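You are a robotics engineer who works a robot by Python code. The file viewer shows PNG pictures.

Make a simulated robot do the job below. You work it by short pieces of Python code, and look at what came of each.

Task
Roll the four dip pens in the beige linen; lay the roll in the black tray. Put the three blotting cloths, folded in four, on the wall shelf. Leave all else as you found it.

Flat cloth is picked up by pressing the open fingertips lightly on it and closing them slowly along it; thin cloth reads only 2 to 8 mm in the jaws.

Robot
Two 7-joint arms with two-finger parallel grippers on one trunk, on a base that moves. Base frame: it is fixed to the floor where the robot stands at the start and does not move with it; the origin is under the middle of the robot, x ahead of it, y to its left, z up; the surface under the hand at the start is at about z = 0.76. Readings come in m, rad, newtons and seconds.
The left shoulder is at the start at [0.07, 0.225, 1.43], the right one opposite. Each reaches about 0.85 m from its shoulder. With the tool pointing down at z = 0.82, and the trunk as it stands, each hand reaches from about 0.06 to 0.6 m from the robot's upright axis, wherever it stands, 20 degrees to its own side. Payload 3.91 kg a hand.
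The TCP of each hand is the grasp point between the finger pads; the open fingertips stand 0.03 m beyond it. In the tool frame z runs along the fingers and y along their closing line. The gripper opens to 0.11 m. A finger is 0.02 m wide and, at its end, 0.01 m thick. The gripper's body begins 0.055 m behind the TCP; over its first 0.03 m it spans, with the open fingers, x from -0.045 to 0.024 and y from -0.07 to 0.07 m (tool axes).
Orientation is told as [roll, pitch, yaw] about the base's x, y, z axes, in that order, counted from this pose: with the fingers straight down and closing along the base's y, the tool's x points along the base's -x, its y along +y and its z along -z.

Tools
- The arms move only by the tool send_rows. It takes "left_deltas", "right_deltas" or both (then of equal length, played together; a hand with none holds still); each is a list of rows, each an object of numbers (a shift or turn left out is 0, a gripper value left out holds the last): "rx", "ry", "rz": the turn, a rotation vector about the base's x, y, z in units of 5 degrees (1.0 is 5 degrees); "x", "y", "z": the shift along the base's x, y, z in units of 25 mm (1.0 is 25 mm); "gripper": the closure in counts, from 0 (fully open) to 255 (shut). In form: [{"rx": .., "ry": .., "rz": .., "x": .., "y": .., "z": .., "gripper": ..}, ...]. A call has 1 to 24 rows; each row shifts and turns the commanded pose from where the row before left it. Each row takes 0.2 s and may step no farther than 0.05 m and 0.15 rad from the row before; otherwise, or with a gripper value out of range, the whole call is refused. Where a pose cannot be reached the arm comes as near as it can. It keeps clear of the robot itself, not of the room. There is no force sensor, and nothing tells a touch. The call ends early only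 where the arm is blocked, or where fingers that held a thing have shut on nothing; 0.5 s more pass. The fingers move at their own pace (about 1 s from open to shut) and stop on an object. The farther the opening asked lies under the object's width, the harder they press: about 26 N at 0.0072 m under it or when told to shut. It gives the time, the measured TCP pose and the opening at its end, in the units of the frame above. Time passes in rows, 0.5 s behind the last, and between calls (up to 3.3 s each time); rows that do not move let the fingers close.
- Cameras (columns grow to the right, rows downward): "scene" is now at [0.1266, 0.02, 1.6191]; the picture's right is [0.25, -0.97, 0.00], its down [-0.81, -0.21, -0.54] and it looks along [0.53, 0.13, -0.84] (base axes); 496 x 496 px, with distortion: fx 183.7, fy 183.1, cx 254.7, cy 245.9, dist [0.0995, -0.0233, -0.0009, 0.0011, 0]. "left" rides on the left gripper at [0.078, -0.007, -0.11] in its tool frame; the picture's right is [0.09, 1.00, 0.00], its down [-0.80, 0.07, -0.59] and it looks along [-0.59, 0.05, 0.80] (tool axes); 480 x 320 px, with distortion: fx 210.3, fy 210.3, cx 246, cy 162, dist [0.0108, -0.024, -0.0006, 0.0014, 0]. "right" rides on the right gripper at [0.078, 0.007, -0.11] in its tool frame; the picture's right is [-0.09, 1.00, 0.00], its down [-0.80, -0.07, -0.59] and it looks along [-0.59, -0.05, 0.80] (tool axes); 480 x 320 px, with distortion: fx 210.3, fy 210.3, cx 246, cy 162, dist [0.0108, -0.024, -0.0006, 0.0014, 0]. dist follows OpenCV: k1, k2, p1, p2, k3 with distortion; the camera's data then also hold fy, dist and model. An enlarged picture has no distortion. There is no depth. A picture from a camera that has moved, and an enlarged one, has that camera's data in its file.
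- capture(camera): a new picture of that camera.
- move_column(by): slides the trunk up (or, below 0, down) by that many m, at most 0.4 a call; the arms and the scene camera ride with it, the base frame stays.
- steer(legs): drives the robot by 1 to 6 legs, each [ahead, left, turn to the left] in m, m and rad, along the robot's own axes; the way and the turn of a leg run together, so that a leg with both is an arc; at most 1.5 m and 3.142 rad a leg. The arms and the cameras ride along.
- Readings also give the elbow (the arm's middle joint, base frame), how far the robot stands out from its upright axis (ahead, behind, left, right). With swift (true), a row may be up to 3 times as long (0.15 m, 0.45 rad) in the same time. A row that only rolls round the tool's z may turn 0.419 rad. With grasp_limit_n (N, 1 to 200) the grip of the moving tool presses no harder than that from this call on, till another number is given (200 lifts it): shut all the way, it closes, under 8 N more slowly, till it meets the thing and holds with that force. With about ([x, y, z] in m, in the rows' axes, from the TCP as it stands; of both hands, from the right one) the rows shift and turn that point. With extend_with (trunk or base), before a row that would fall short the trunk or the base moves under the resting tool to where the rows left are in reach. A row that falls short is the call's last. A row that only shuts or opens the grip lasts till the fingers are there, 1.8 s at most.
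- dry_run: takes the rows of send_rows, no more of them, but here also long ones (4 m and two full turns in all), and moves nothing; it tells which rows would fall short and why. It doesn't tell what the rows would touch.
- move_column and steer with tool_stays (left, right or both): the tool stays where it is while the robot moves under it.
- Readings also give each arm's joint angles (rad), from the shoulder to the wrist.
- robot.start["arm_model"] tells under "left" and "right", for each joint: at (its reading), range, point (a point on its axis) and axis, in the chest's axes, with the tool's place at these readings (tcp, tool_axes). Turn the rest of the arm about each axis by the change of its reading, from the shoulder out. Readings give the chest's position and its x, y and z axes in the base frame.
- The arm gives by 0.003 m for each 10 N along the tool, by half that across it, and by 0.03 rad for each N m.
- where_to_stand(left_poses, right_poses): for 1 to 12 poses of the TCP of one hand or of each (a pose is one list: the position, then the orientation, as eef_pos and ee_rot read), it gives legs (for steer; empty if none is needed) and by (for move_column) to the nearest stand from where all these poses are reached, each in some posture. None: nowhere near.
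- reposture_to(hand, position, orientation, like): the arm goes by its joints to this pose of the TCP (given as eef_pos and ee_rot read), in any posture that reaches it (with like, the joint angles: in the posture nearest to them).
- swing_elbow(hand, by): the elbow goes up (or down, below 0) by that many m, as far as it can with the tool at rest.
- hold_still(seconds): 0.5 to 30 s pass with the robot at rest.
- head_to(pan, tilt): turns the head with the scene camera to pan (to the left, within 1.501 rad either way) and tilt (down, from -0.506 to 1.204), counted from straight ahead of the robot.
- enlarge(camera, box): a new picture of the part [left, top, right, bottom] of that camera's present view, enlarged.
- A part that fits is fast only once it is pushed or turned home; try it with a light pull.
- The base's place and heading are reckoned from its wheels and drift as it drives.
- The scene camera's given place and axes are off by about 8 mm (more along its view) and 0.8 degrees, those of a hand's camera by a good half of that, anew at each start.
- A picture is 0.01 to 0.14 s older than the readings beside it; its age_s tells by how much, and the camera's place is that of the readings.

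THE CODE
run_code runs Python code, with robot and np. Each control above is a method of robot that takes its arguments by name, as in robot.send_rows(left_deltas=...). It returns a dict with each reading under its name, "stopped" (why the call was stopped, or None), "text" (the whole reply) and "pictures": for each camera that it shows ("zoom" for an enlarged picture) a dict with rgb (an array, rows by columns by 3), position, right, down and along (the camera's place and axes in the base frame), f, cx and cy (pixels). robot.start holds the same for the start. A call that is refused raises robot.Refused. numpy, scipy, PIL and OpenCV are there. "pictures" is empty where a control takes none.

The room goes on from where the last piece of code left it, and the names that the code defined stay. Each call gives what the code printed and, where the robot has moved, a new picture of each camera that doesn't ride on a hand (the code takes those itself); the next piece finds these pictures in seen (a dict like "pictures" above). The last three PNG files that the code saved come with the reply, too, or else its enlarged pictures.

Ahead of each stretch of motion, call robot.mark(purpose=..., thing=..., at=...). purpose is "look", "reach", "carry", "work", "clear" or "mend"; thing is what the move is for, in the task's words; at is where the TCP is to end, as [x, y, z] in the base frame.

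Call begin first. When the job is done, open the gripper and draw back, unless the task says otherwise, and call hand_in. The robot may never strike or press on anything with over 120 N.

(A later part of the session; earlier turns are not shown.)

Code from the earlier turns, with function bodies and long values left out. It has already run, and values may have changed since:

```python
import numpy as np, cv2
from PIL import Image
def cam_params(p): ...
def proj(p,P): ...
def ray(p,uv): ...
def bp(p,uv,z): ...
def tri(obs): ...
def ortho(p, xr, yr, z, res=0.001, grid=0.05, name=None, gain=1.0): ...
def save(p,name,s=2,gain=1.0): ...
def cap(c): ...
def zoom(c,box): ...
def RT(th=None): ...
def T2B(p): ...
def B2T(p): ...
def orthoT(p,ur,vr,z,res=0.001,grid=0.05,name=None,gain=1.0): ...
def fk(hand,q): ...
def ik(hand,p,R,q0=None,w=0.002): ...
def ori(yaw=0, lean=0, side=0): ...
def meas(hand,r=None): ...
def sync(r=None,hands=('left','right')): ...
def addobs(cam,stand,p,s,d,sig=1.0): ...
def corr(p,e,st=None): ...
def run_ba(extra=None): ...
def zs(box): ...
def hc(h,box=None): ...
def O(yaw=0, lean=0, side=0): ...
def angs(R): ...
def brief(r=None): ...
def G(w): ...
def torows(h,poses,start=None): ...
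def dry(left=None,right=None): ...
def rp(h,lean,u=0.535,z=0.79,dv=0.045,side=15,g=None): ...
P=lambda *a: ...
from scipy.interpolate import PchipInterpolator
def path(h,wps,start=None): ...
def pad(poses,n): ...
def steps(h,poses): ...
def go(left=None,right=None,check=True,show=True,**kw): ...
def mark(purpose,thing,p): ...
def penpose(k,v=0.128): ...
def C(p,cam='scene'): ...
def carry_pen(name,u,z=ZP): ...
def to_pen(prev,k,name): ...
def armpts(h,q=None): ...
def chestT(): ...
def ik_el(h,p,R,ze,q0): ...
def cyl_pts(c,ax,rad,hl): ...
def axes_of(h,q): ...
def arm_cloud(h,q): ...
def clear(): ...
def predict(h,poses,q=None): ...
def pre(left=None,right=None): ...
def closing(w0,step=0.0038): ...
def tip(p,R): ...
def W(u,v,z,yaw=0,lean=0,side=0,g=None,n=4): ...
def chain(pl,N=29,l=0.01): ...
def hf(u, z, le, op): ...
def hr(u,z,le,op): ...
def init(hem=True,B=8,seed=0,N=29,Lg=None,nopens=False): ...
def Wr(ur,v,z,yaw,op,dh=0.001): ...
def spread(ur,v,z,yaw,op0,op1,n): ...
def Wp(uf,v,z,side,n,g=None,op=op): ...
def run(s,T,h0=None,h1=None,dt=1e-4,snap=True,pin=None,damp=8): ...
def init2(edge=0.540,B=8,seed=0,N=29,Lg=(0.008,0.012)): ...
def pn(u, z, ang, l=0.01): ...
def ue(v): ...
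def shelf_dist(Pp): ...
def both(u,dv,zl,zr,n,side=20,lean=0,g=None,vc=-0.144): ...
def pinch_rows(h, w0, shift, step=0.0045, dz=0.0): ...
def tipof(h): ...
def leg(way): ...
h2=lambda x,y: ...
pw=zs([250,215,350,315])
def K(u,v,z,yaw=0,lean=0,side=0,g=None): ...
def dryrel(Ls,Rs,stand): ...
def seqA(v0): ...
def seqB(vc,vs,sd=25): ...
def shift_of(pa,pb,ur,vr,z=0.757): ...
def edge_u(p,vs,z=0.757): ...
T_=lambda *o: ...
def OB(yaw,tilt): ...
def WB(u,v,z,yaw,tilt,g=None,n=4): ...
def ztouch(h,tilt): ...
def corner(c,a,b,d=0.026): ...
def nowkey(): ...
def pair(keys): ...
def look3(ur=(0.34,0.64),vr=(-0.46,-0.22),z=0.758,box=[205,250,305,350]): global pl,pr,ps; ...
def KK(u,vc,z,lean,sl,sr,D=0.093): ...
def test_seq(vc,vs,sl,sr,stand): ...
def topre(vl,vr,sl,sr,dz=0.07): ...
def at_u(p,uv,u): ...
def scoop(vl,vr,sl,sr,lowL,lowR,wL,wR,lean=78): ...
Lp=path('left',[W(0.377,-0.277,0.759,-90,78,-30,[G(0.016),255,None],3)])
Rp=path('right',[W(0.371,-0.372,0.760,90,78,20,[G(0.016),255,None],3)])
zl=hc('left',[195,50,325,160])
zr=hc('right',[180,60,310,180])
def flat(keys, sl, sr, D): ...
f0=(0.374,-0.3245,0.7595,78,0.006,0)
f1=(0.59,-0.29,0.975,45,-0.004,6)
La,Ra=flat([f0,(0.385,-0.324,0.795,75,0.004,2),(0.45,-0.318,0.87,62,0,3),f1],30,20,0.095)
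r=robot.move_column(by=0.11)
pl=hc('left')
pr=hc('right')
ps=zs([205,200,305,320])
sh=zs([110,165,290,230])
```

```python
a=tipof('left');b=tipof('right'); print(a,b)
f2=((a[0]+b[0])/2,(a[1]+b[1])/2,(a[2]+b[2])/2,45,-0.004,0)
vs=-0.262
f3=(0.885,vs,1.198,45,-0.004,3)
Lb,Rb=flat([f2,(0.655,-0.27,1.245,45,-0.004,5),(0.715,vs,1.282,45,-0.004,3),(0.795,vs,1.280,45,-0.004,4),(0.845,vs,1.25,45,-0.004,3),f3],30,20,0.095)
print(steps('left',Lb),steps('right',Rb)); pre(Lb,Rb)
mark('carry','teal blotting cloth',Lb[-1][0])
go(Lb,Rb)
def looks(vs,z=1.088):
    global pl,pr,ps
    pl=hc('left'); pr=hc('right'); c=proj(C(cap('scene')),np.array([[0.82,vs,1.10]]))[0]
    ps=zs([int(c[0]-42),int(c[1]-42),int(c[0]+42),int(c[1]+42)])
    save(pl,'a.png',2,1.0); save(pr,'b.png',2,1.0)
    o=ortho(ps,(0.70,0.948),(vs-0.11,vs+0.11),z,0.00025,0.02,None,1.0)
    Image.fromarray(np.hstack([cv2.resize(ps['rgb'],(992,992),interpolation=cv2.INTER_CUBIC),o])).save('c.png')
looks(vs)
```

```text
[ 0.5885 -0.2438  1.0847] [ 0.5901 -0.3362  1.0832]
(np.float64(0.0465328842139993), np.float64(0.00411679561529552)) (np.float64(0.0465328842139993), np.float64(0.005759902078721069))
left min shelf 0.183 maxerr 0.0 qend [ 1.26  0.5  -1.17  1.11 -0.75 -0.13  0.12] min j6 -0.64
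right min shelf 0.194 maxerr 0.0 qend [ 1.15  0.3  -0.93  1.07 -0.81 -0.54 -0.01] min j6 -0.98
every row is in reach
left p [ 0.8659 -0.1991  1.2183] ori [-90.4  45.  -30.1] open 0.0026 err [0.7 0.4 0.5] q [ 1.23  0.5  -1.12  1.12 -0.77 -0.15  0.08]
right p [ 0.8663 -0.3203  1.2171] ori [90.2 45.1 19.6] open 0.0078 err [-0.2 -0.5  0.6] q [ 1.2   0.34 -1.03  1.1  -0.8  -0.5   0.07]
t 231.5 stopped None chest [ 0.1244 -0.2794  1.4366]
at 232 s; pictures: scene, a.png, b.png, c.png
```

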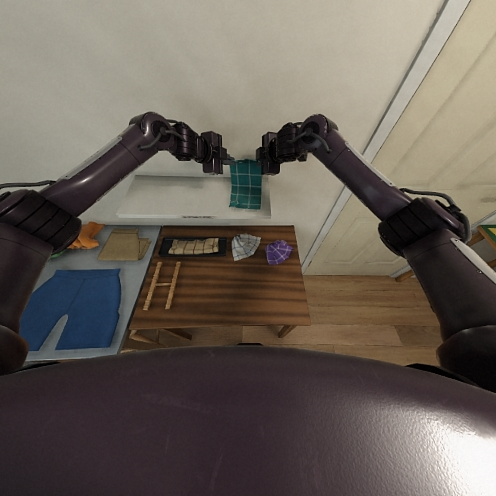

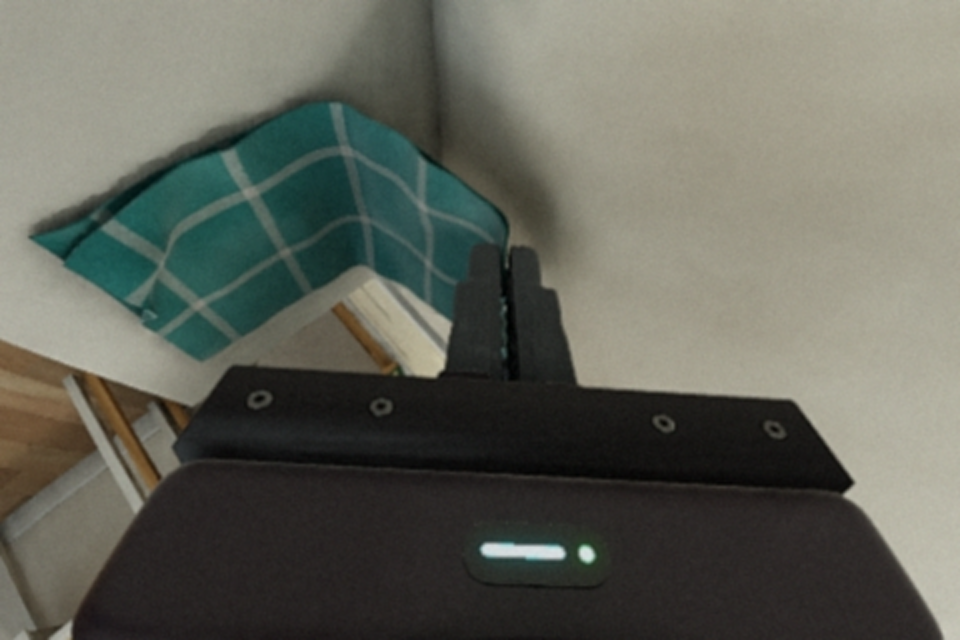

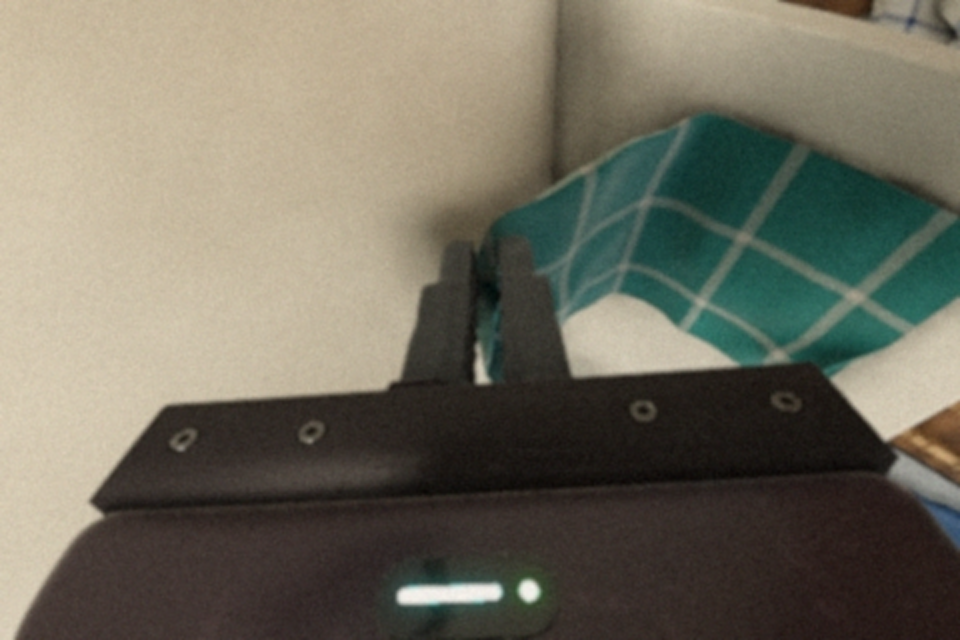

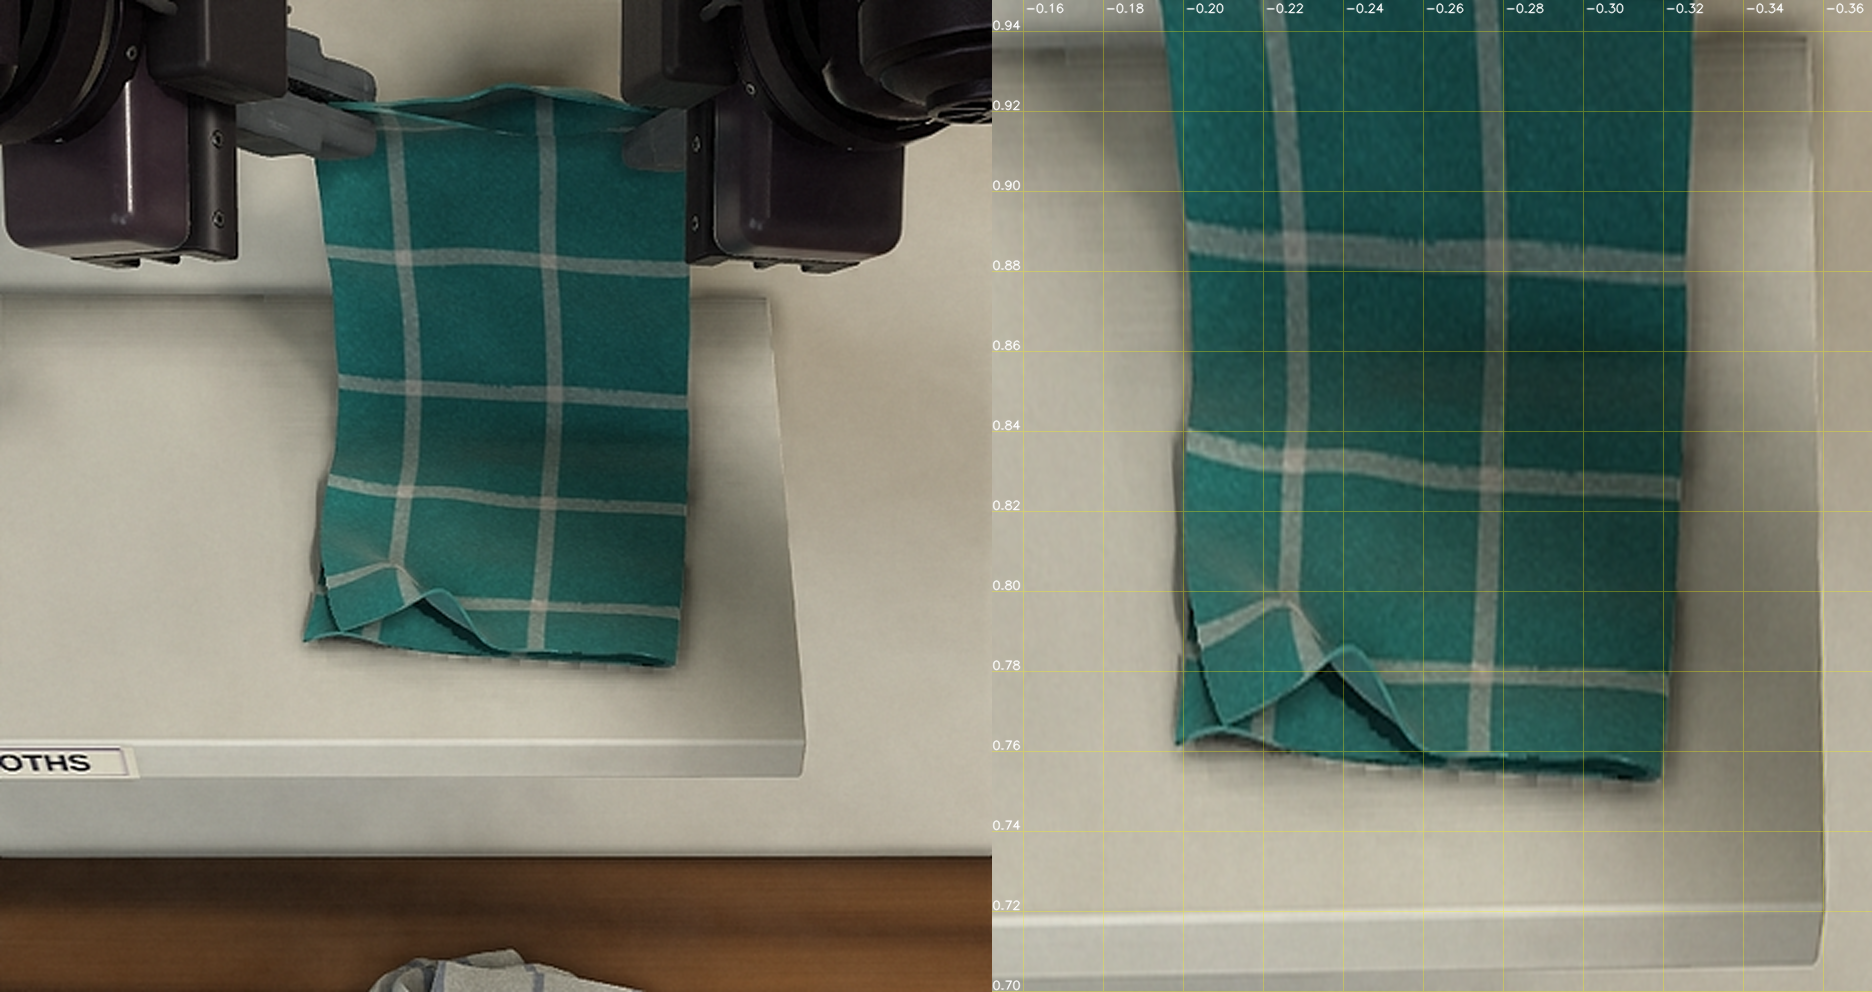

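```python
f4=(0.783,-0.260,1.110,50,0.005,3)
Lb,Rb=flat([f3,(0.855,vs,1.188,45,-0.002,2),(0.812,-0.261,1.155,48,0.002,3),f4],30,20,0.095)
print(steps('left',Lb),steps('right',Rb)); pre(Lb,Rb)
mark('work','teal blotting cloth',Lb[-1][0])
go(Lb,Rb)
looks(vs)
```

```text
(np.float64(0.02245816985595297), np.float64(0.022107503858594686)) (np.float64(0.0223458939664296), np.float64(0.0221075038585948))
left min shelf 0.107 maxerr 0.0 qend [ 0.91  0.75 -1.18  1.58 -0.42 -0.31  0.03] min j6 -0.31
right min shelf 0.13 maxerr 0.0 qend [ 0.91  0.59 -1.18  1.6  -0.45 -0.66  0.05] min j6 -0.66
every row is in reach
left p [ 0.7656 -0.1967  1.1266] ori [-90.2  49.9 -30.3] open 0.0026 err [0.6 0.8 1.5] q [ 0.92  0.75 -1.18  1.57 -0.42 -0.3   0.03]
right p [ 0.7596 -0.3181  1.1304] ori [90.2 50.  19.7] open 0.0078 err [ 0.1 -0.3  0.7] q [ 0.91  0.58 -1.16  1.6  -0.45 -0.66  0.04]
t 234.4 stopped None chest [ 0.1236 -0.2793  1.4366]
at 234 s; pictures: scene, a.png, b.png, c.png
```

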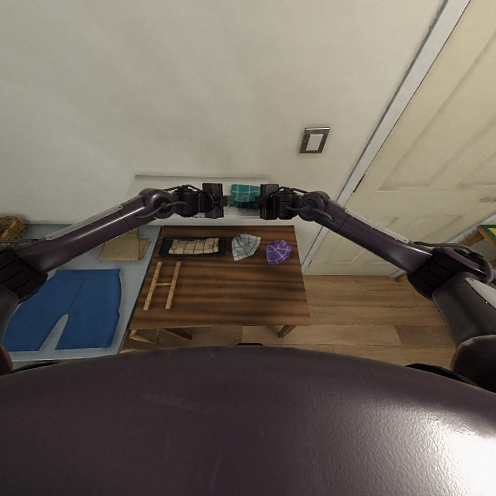

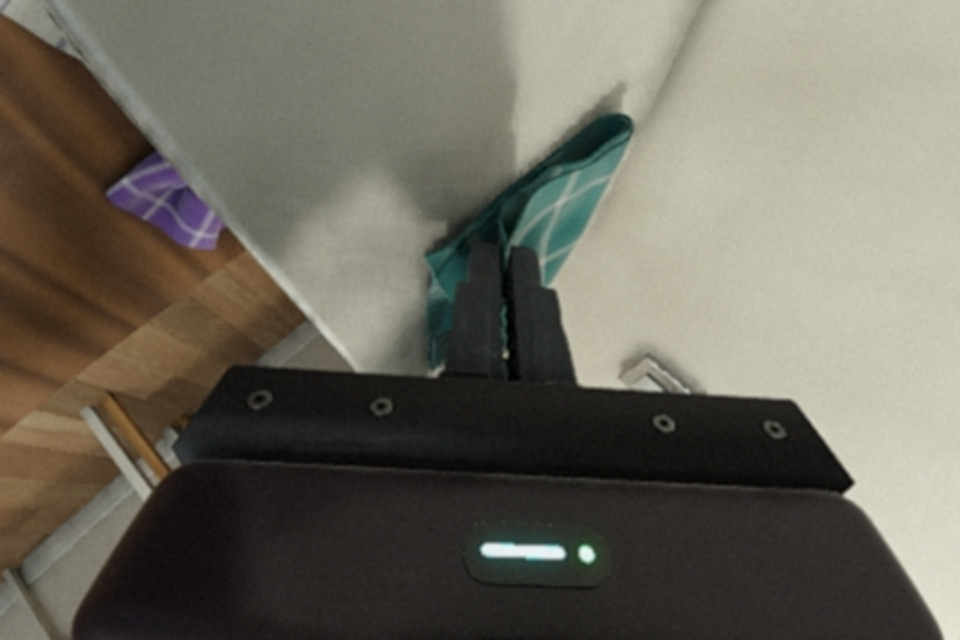

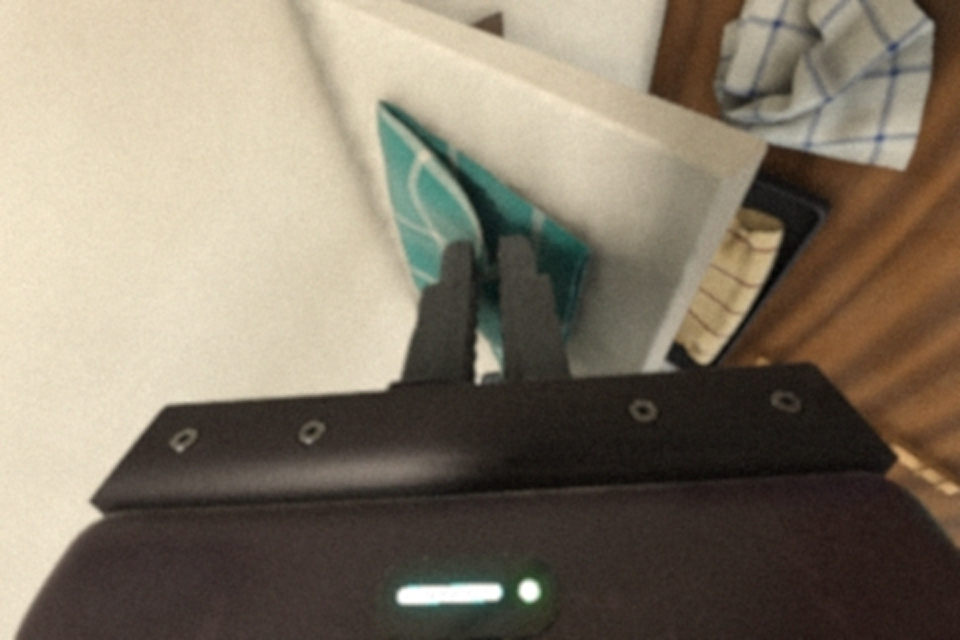

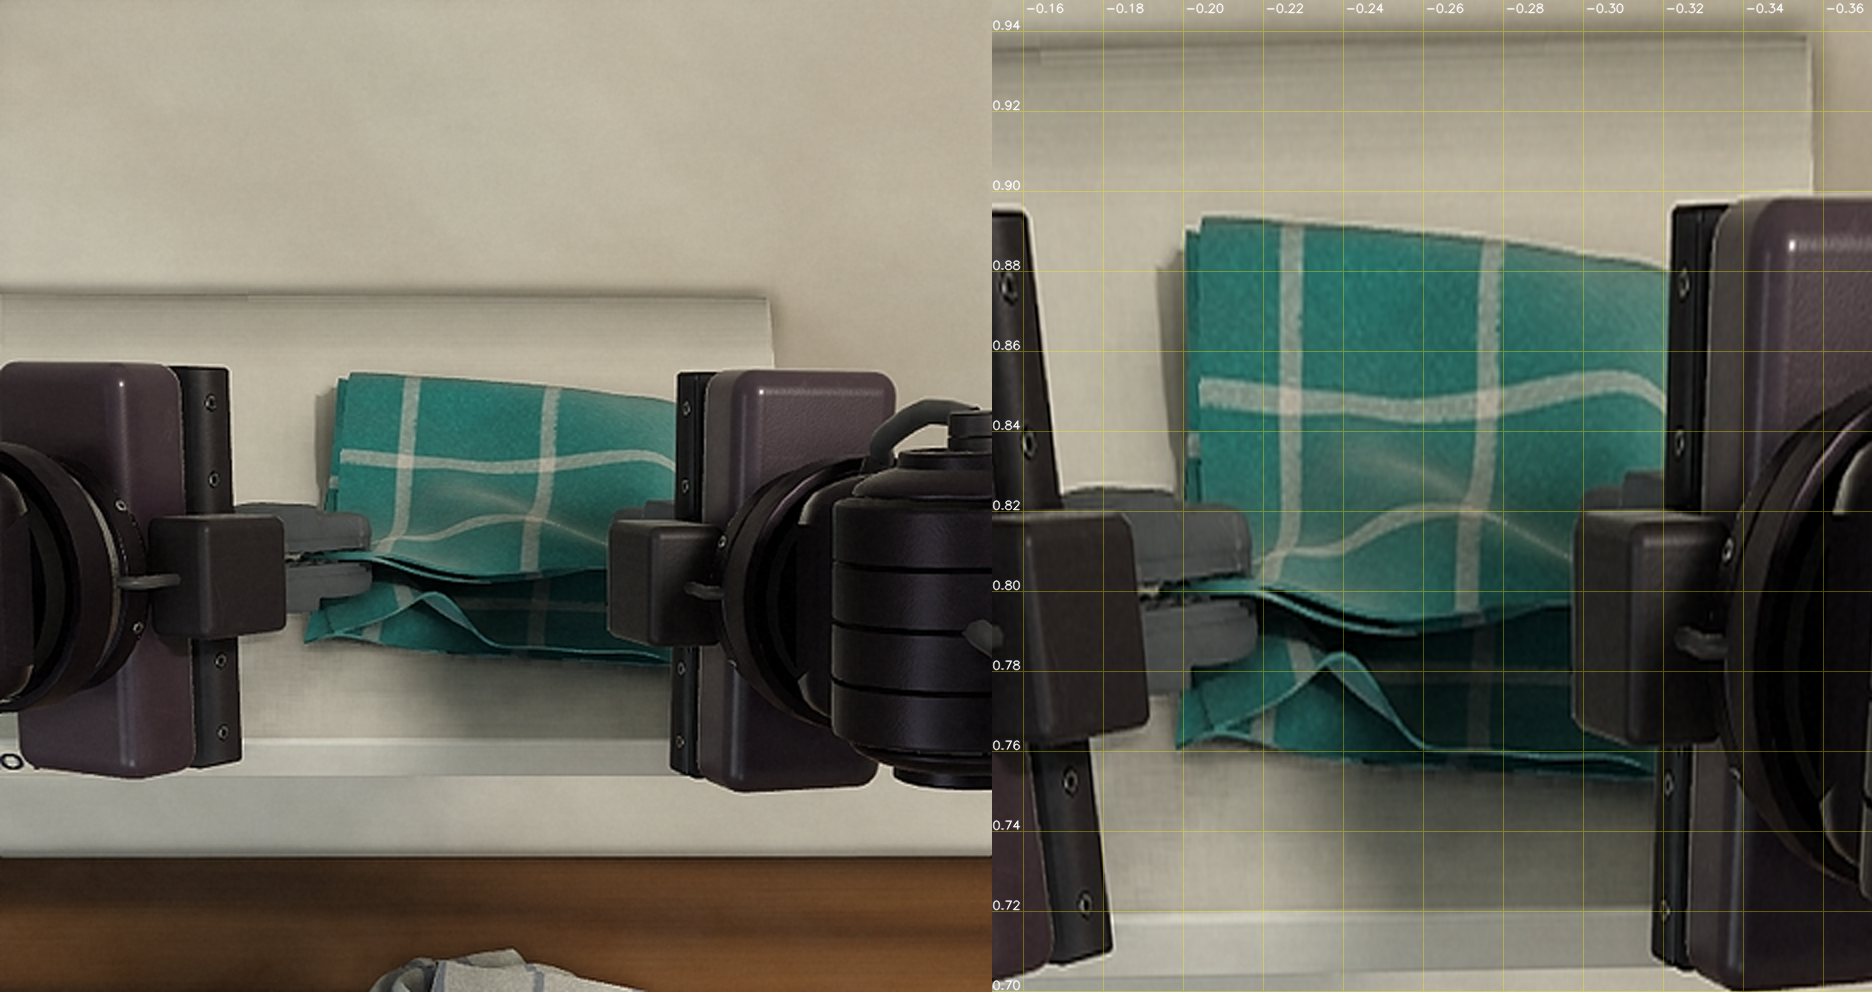

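```python
def shelf_release(sl,sr,uend=0.62):
    a=tipof('left');b=tipof('right')
    Lp=path('left',[(None,None,G(0.016),2),W(a[0]-0.018,a[1]+0.024,a[2]+0.003,-90,50,-sl,None,3),W(a[0]-0.06,a[1]+0.045,a[2]+0.018,-86,46,-sl*0.9,G(0.029),3),W(uend,a[1]+0.05,a[2]+0.0,-65,25,-sl*0.5,None,5)])
    Rp=path('right',[(None,None,G(0.020),2),W(b[0]-0.018,b[1]-0.024,b[2]+0.003,90,50,sr,None,3),W(b[0]-0.06,b[1]-0.045,b[2]+0.018,86,46,sr*0.9,G(0.029),3),W(uend-0.02,b[1]-0.09,b[2]+0.0,62,25,sr*0.5,None,5)])
    return Lp,Rp
Lp,Rp=shelf_release(30,20)
print(steps('left',Lp),steps('right',Rp)); pre(Lp,Rp)
mark('clear','teal blotting cloth',Lp[-1][0])
go(Lp,Rp)
looks(vs)
```

```text
(np.float64(0.02569131141924787), np.float64(0.1737874147242133)) (np.float64(0.03140215125602321), np.float64(0.17367414451152247))
left min shelf 0.107 maxerr 0.0 qend [ 0.96  0.89 -1.08  2.02 -1.21 -0.53  1.22] min j6 -0.55
right min shelf 0.13 maxerr 0.0 qend [ 0.9   0.79 -0.99  2.06 -1.44 -0.66  1.42] min j6 -0.78
every row is in reach
Traceback (most recent call last):
  File "code128", line 9, in <module>
    go(Lp,Rp)
    ~~^^^^^^^
  File "code13", line 27, in go
    assert a<=0.0499 and b<=0.1499 or kw.get('swift'),(h,a,b)
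           ^^^^^^^^^^^^^^^^^^^^^^^^^^^^^^^^^^^^^^^^^^
AssertionError: ('left', np.float64(0.02569131141924787), np.float64(0.1737874147242133))
at 234 s; pictures: scene
```

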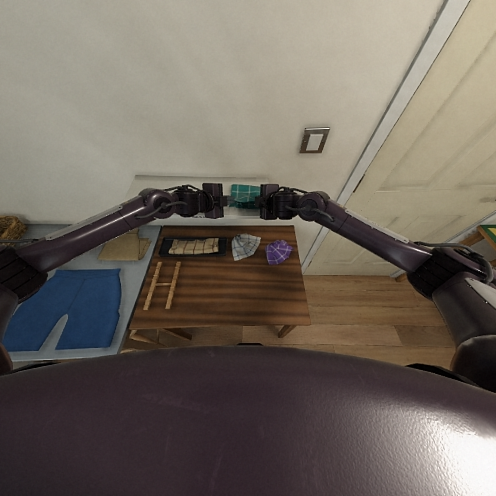

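```python
zp=zs([260,234,298,270]); save(zp,'a.png',2,1.4)
zw=zs([228,228,266,264]); save(zw,'b.png',2,1.2)
zr=hc('right',[345,0,480,100]); save(zr,'c.png',2,1.1)
```

```text
at 234 s; pictures: a.png, b.png, c.png
```

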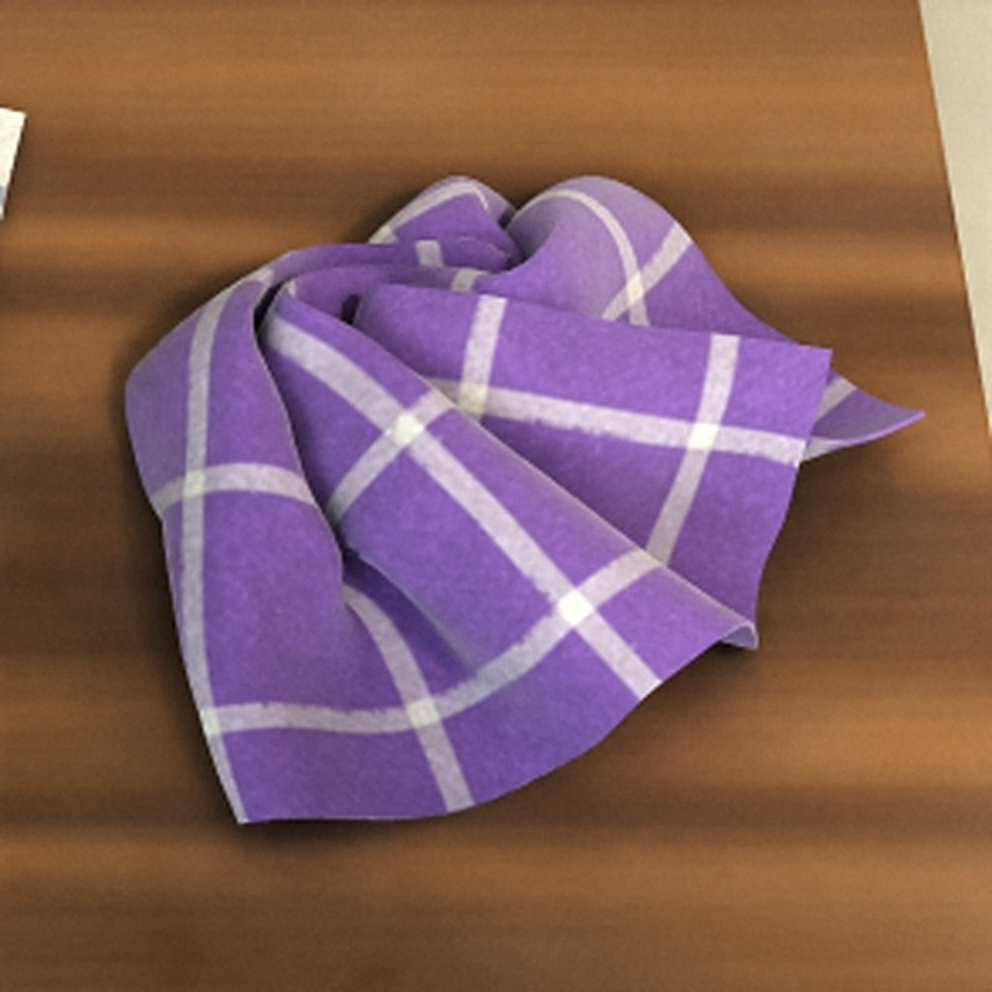

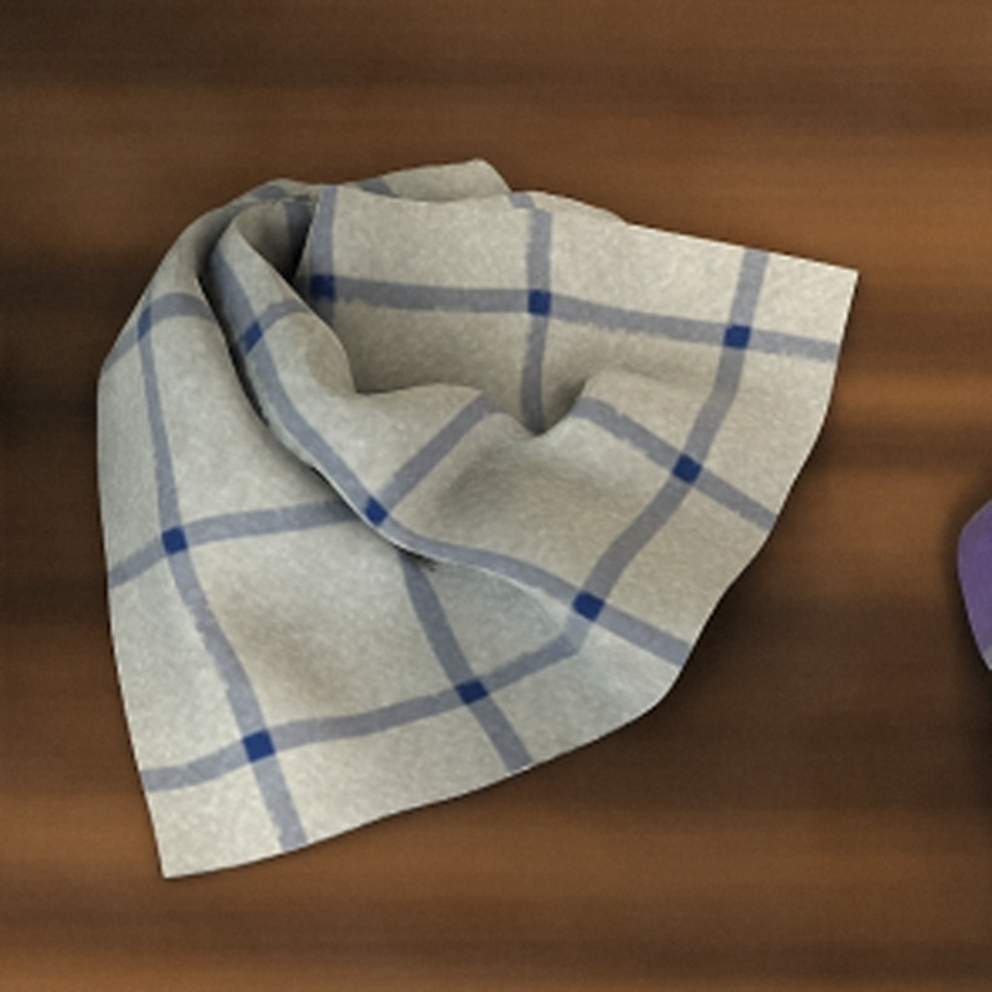

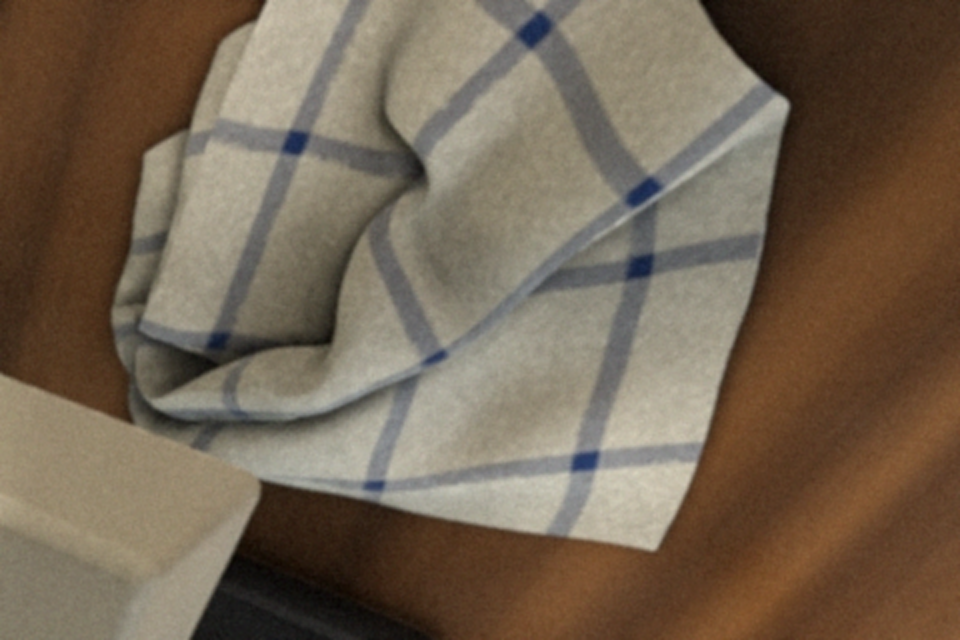

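```python
for nm,a_,b_ in [('B',(830,350),(793,287)),('under tip',(923,412),(826,313)),('crossB',(705,437),(744,318)),('A',(241,823),(553,485)),('crossA',(207,720),(543,440)),('cross2',(423,713),(626,440)),('cross3',(574,606),(699,394)),('pleat',(755,645),(768,411)),('far cross2',(472,398),(646,305)),('line5 end',(805,450),(783,328)),('far line end',(725,338),(750,282))]:
    X_,e_=T_((zp,a_),(pw,b_)); print(nm,X_.round(4),np.round(e_,4))
for nm,a_,b_,c_ in [('wA',(165,877),None,(657,550)),('wcrossA',(260,745),(200,387),(586,461)),('wB',(857,270),(429,189),None),('wcrossB',(738,337),(382,216),None)]:
    o=[(zw,a_)]+([(pw,b_)] if b_ else [])+([(zr,c_)] if c_ else [])
    X_,e_=T_(*o); print(nm,X_.round(4),np.round(e_,4))
zl=hc('left',[45,65,125,135]); save(zl,'a.png',2,1.4)
```

```text
B [ 0.781  -0.5026  0.7777] [0.0003 0.0003]
under tip [ 0.7784 -0.5254  0.7584] [0.0005 0.0005]
crossB [ 0.7612 -0.4748  0.7779] [0.0016 0.0016]
A [ 0.6876 -0.3803  0.7464] [0.0006 0.0006]
crossA [ 0.7002 -0.3723  0.767 ] [0.0008 0.0008]
cross2 [ 0.7111 -0.4179  0.749 ] [0.0003 0.0003]
cross3 [ 0.7193 -0.4448  0.7795] [0.0004 0.0004]
pleat [ 0.7217 -0.4844  0.76  ] [0.0004 0.0004]
far cross2 [ 0.7666 -0.4274  0.7815] [0.0007 0.0007]
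line5 end [ 0.7629 -0.4972  0.7685] [0.0006 0.0006]
far line end [ 0.7811 -0.4803  0.7815] [0.0002 0.0002]
wA [ 0.7024 -0.1974  0.758 ] [0.0006 0.0006]
wcrossA [ 0.73   -0.2146  0.7623] [0.0011 0.0007 0.0004]
wB [ 0.8591 -0.3394  0.7477] [0. 0.]
wcrossB [ 0.8409 -0.3131  0.7481] [0.0002 0.0002]
at 234 s; pictures: a.png
```

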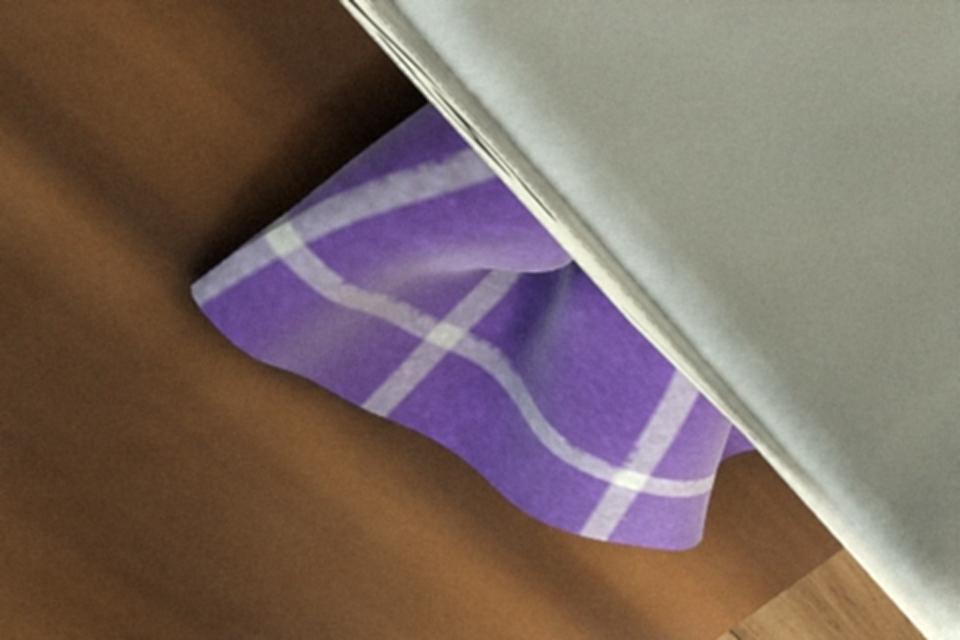

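```python
print(bp(zp,[h2(458,805),h2(423,713),h2(350,820),h2(530,780),h2(241,823)],0.758).round(4))
def shelf_release(sl,sr):
    a=tipof('left');b=tipof('right')
    Lw=[(None,None,G(0.016),2),W(a[0]-0.018,a[1]+0.024,a[2]+0.003,-90,50,-sl,None,3),W(a[0]-0.06,a[1]+0.045,a[2]+0.016,-90,46,-sl*0.9,G(0.029),3)]
    Rw=[(None,None,G(0.020),2),W(b[0]-0.018,b[1]-0.024,b[2]+0.003,90,50,sr,None,3),W(b[0]-0.06,b[1]-0.045,b[2]+0.016,84,48,sr*0.9,None,3)]
    return Lw,Rw
Lw,Rw=shelf_release(30,20)
Lp=path('left',Lw+[W(0.63,-0.16,1.09,-110,30,-18,None,5),W(0.55,-0.20,0.92,-160,8,-6,None,10)])
Rp=path('right',Rw+[W(0.64,-0.39,1.09,58,42,10,255,5),W(0.66,-0.418,0.86,8,38,0,None,8),W(0.695,-0.42,0.80,0,38,0,None,2)])
print(steps('left',Lp),steps('right',Rp),len(Lp),len(Rp)); pre(Lp,Rp)
```

```text
[[ 0.6856 -0.4223  0.758 ]
 [ 0.7061 -0.4166  0.758 ]
 [ 0.6821 -0.4006  0.758 ]
 [ 0.6913 -0.437   0.758 ]
 [ 0.6812 -0.379   0.758 ]]
(np.float64(0.025331676838170305), np.float64(0.11959004138117228)) (np.float64(0.041860268281212705), np.float64(0.12346890182493304)) 23 23
left min shelf 0.107 maxerr 0.0 qend [ 0.96  0.59 -1.54  1.64 -1.07 -0.57 -0.37] min j6 -0.57
right min shelf 0.13 maxerr 0.0 qend [ 0.45  0.37 -1.15  1.02  0.06 -0.6   1.14] min j6 -1.0
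every row is in reach
at 234 s; pictures: scene
```

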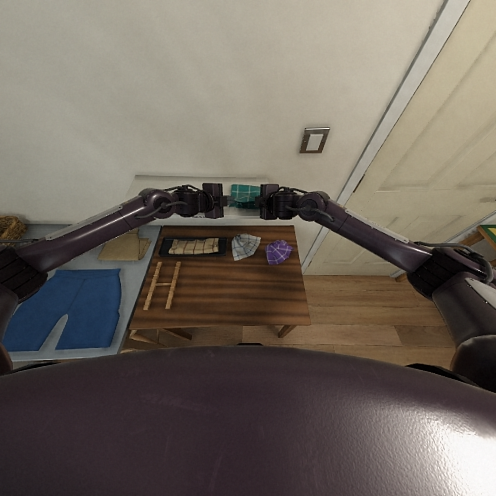

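```python
mark('clear','teal blotting cloth',Lp[8][0])
go(Lp[:9],Rp[:9])
looks(vs)
```

```text
left p [ 0.6885 -0.1519  1.1424] ori [-92.   43.5 -26.1] open 0.0286 err [0.4 0.8 1.1] q [ 0.9   1.   -1.17  1.9  -0.57 -0.39  0.22]
right p [ 0.6827 -0.3698  1.1459] ori [81.  46.9 16.7] open 0.0 err [ 0.5 -0.9  1.1] q [ 0.8   0.82 -1.06  1.94 -0.62 -0.77  0.38]
t 237.3 stopped None chest [ 0.123  -0.2793  1.4359]
at 237 s; pictures: scene, a.png, b.png, c.png
```

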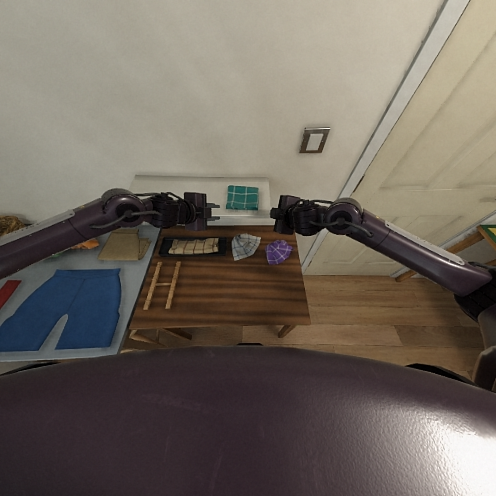

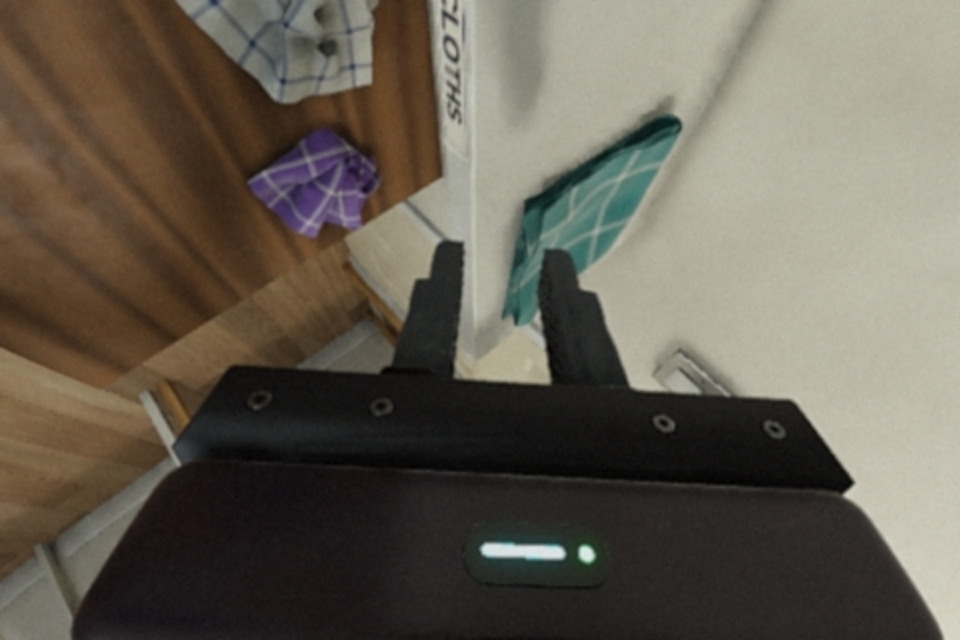

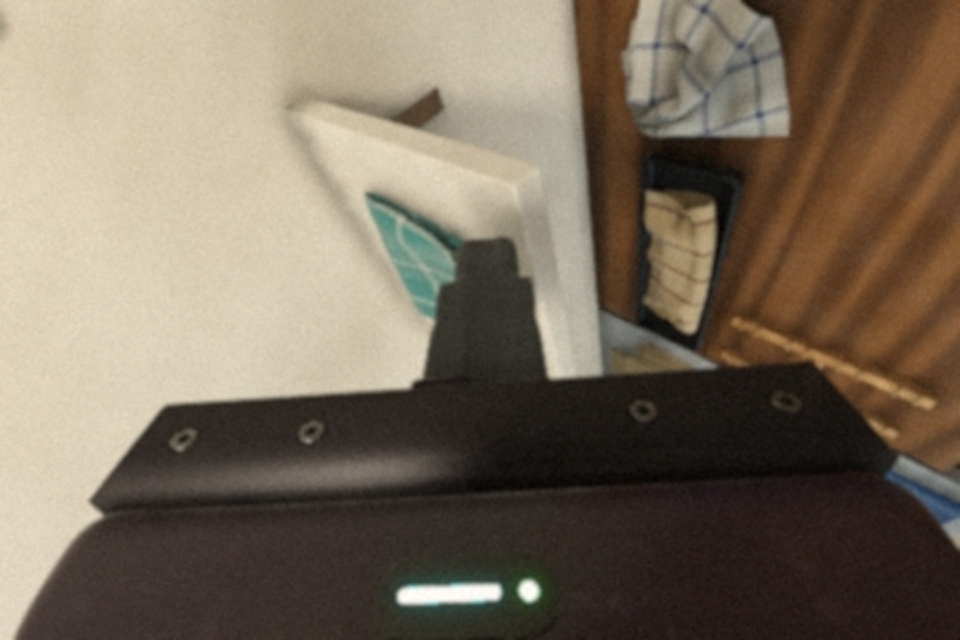

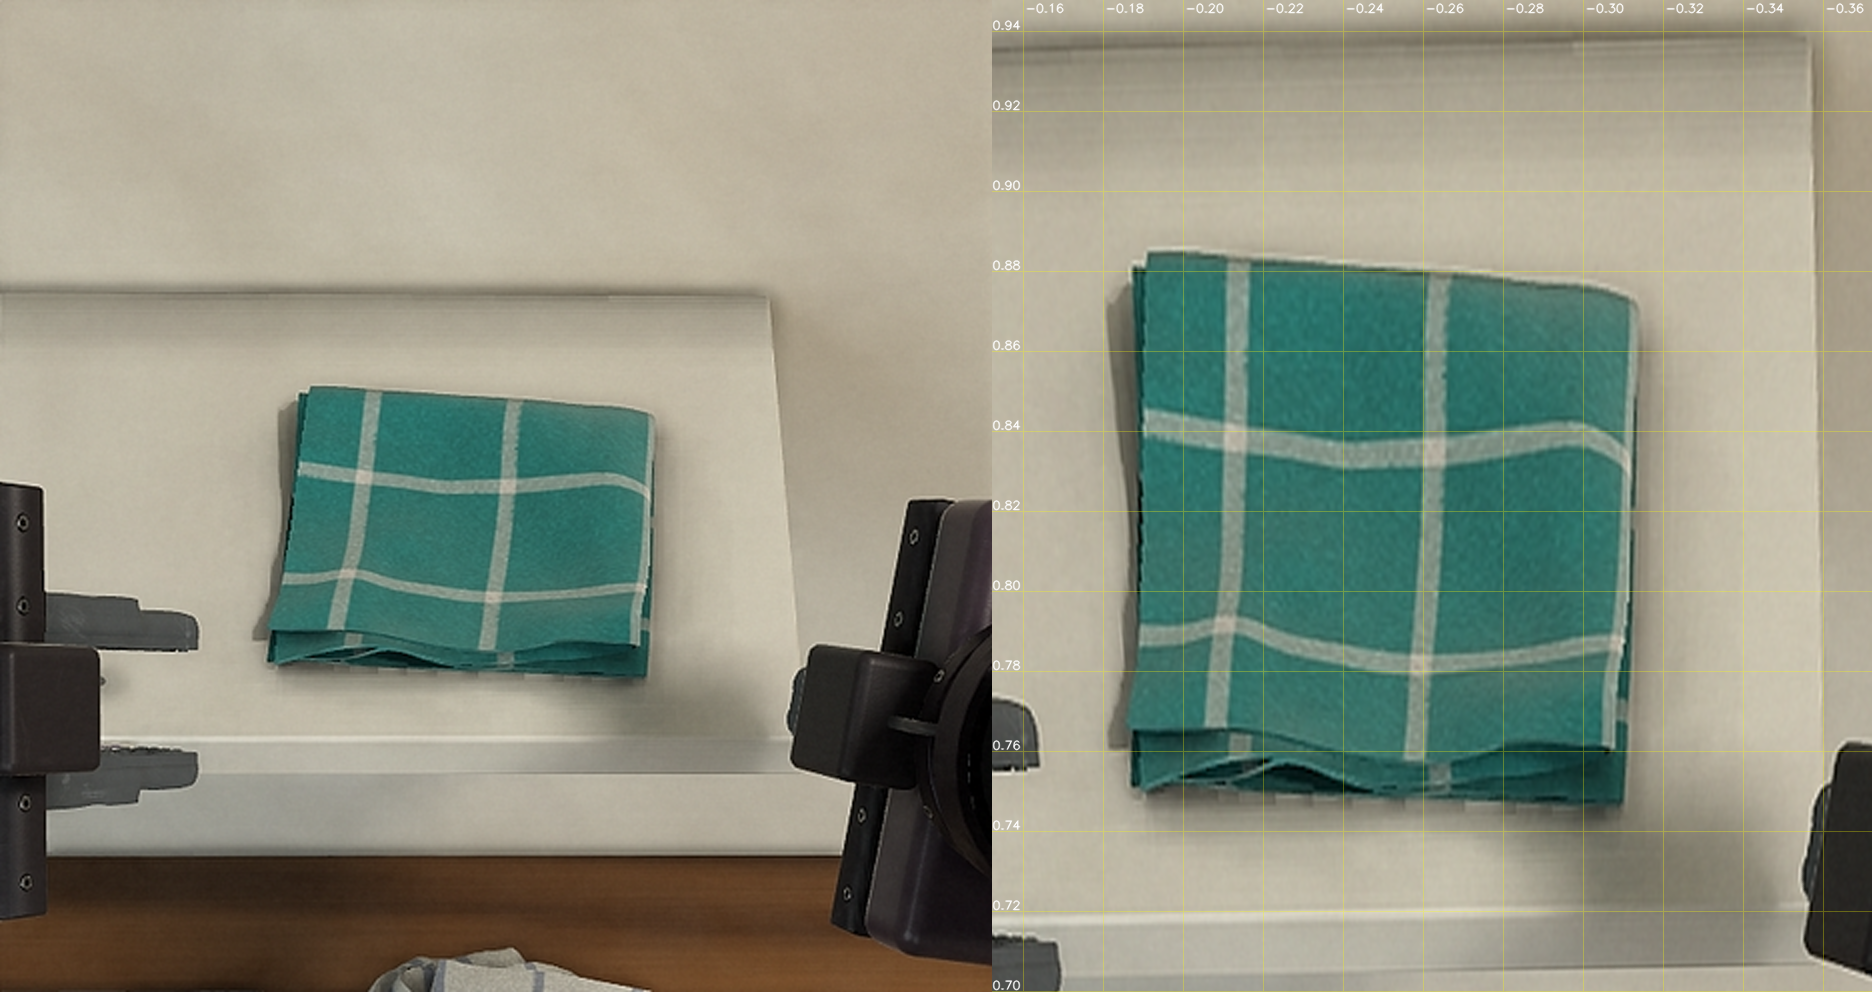

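```python
mark('reach','purple blotting cloth',Rp[-1][0])
go(Lp[9:],Rp[9:])
pl=hc('left'); pr=hc('right'); ps=zs([230,225,320,315]); save(pl,'a.png',2,1.2); save(pr,'b.png',2,1.1); save(ps,'c.png',2,1.2)
```

```text
left p [ 0.546  -0.1966  0.9506] ori [-160.2    7.7   -5.8] open 0.0286 err [0.1 0.3 1.1] q [ 0.97  0.59 -1.55  1.64 -1.07 -0.56 -0.36]
right p [ 0.6767 -0.4209  0.8241] ori [ 0.3 37.7 -0.2] open 0.0 err [ 0.1 -0.9  0.5] q [ 0.44  0.36 -1.14  1.02  0.06 -0.6   1.12]
t 240.6 stopped None chest [ 0.1232 -0.2792  1.436 ]
at 241 s; pictures: scene, a.png, b.png, c.png
```

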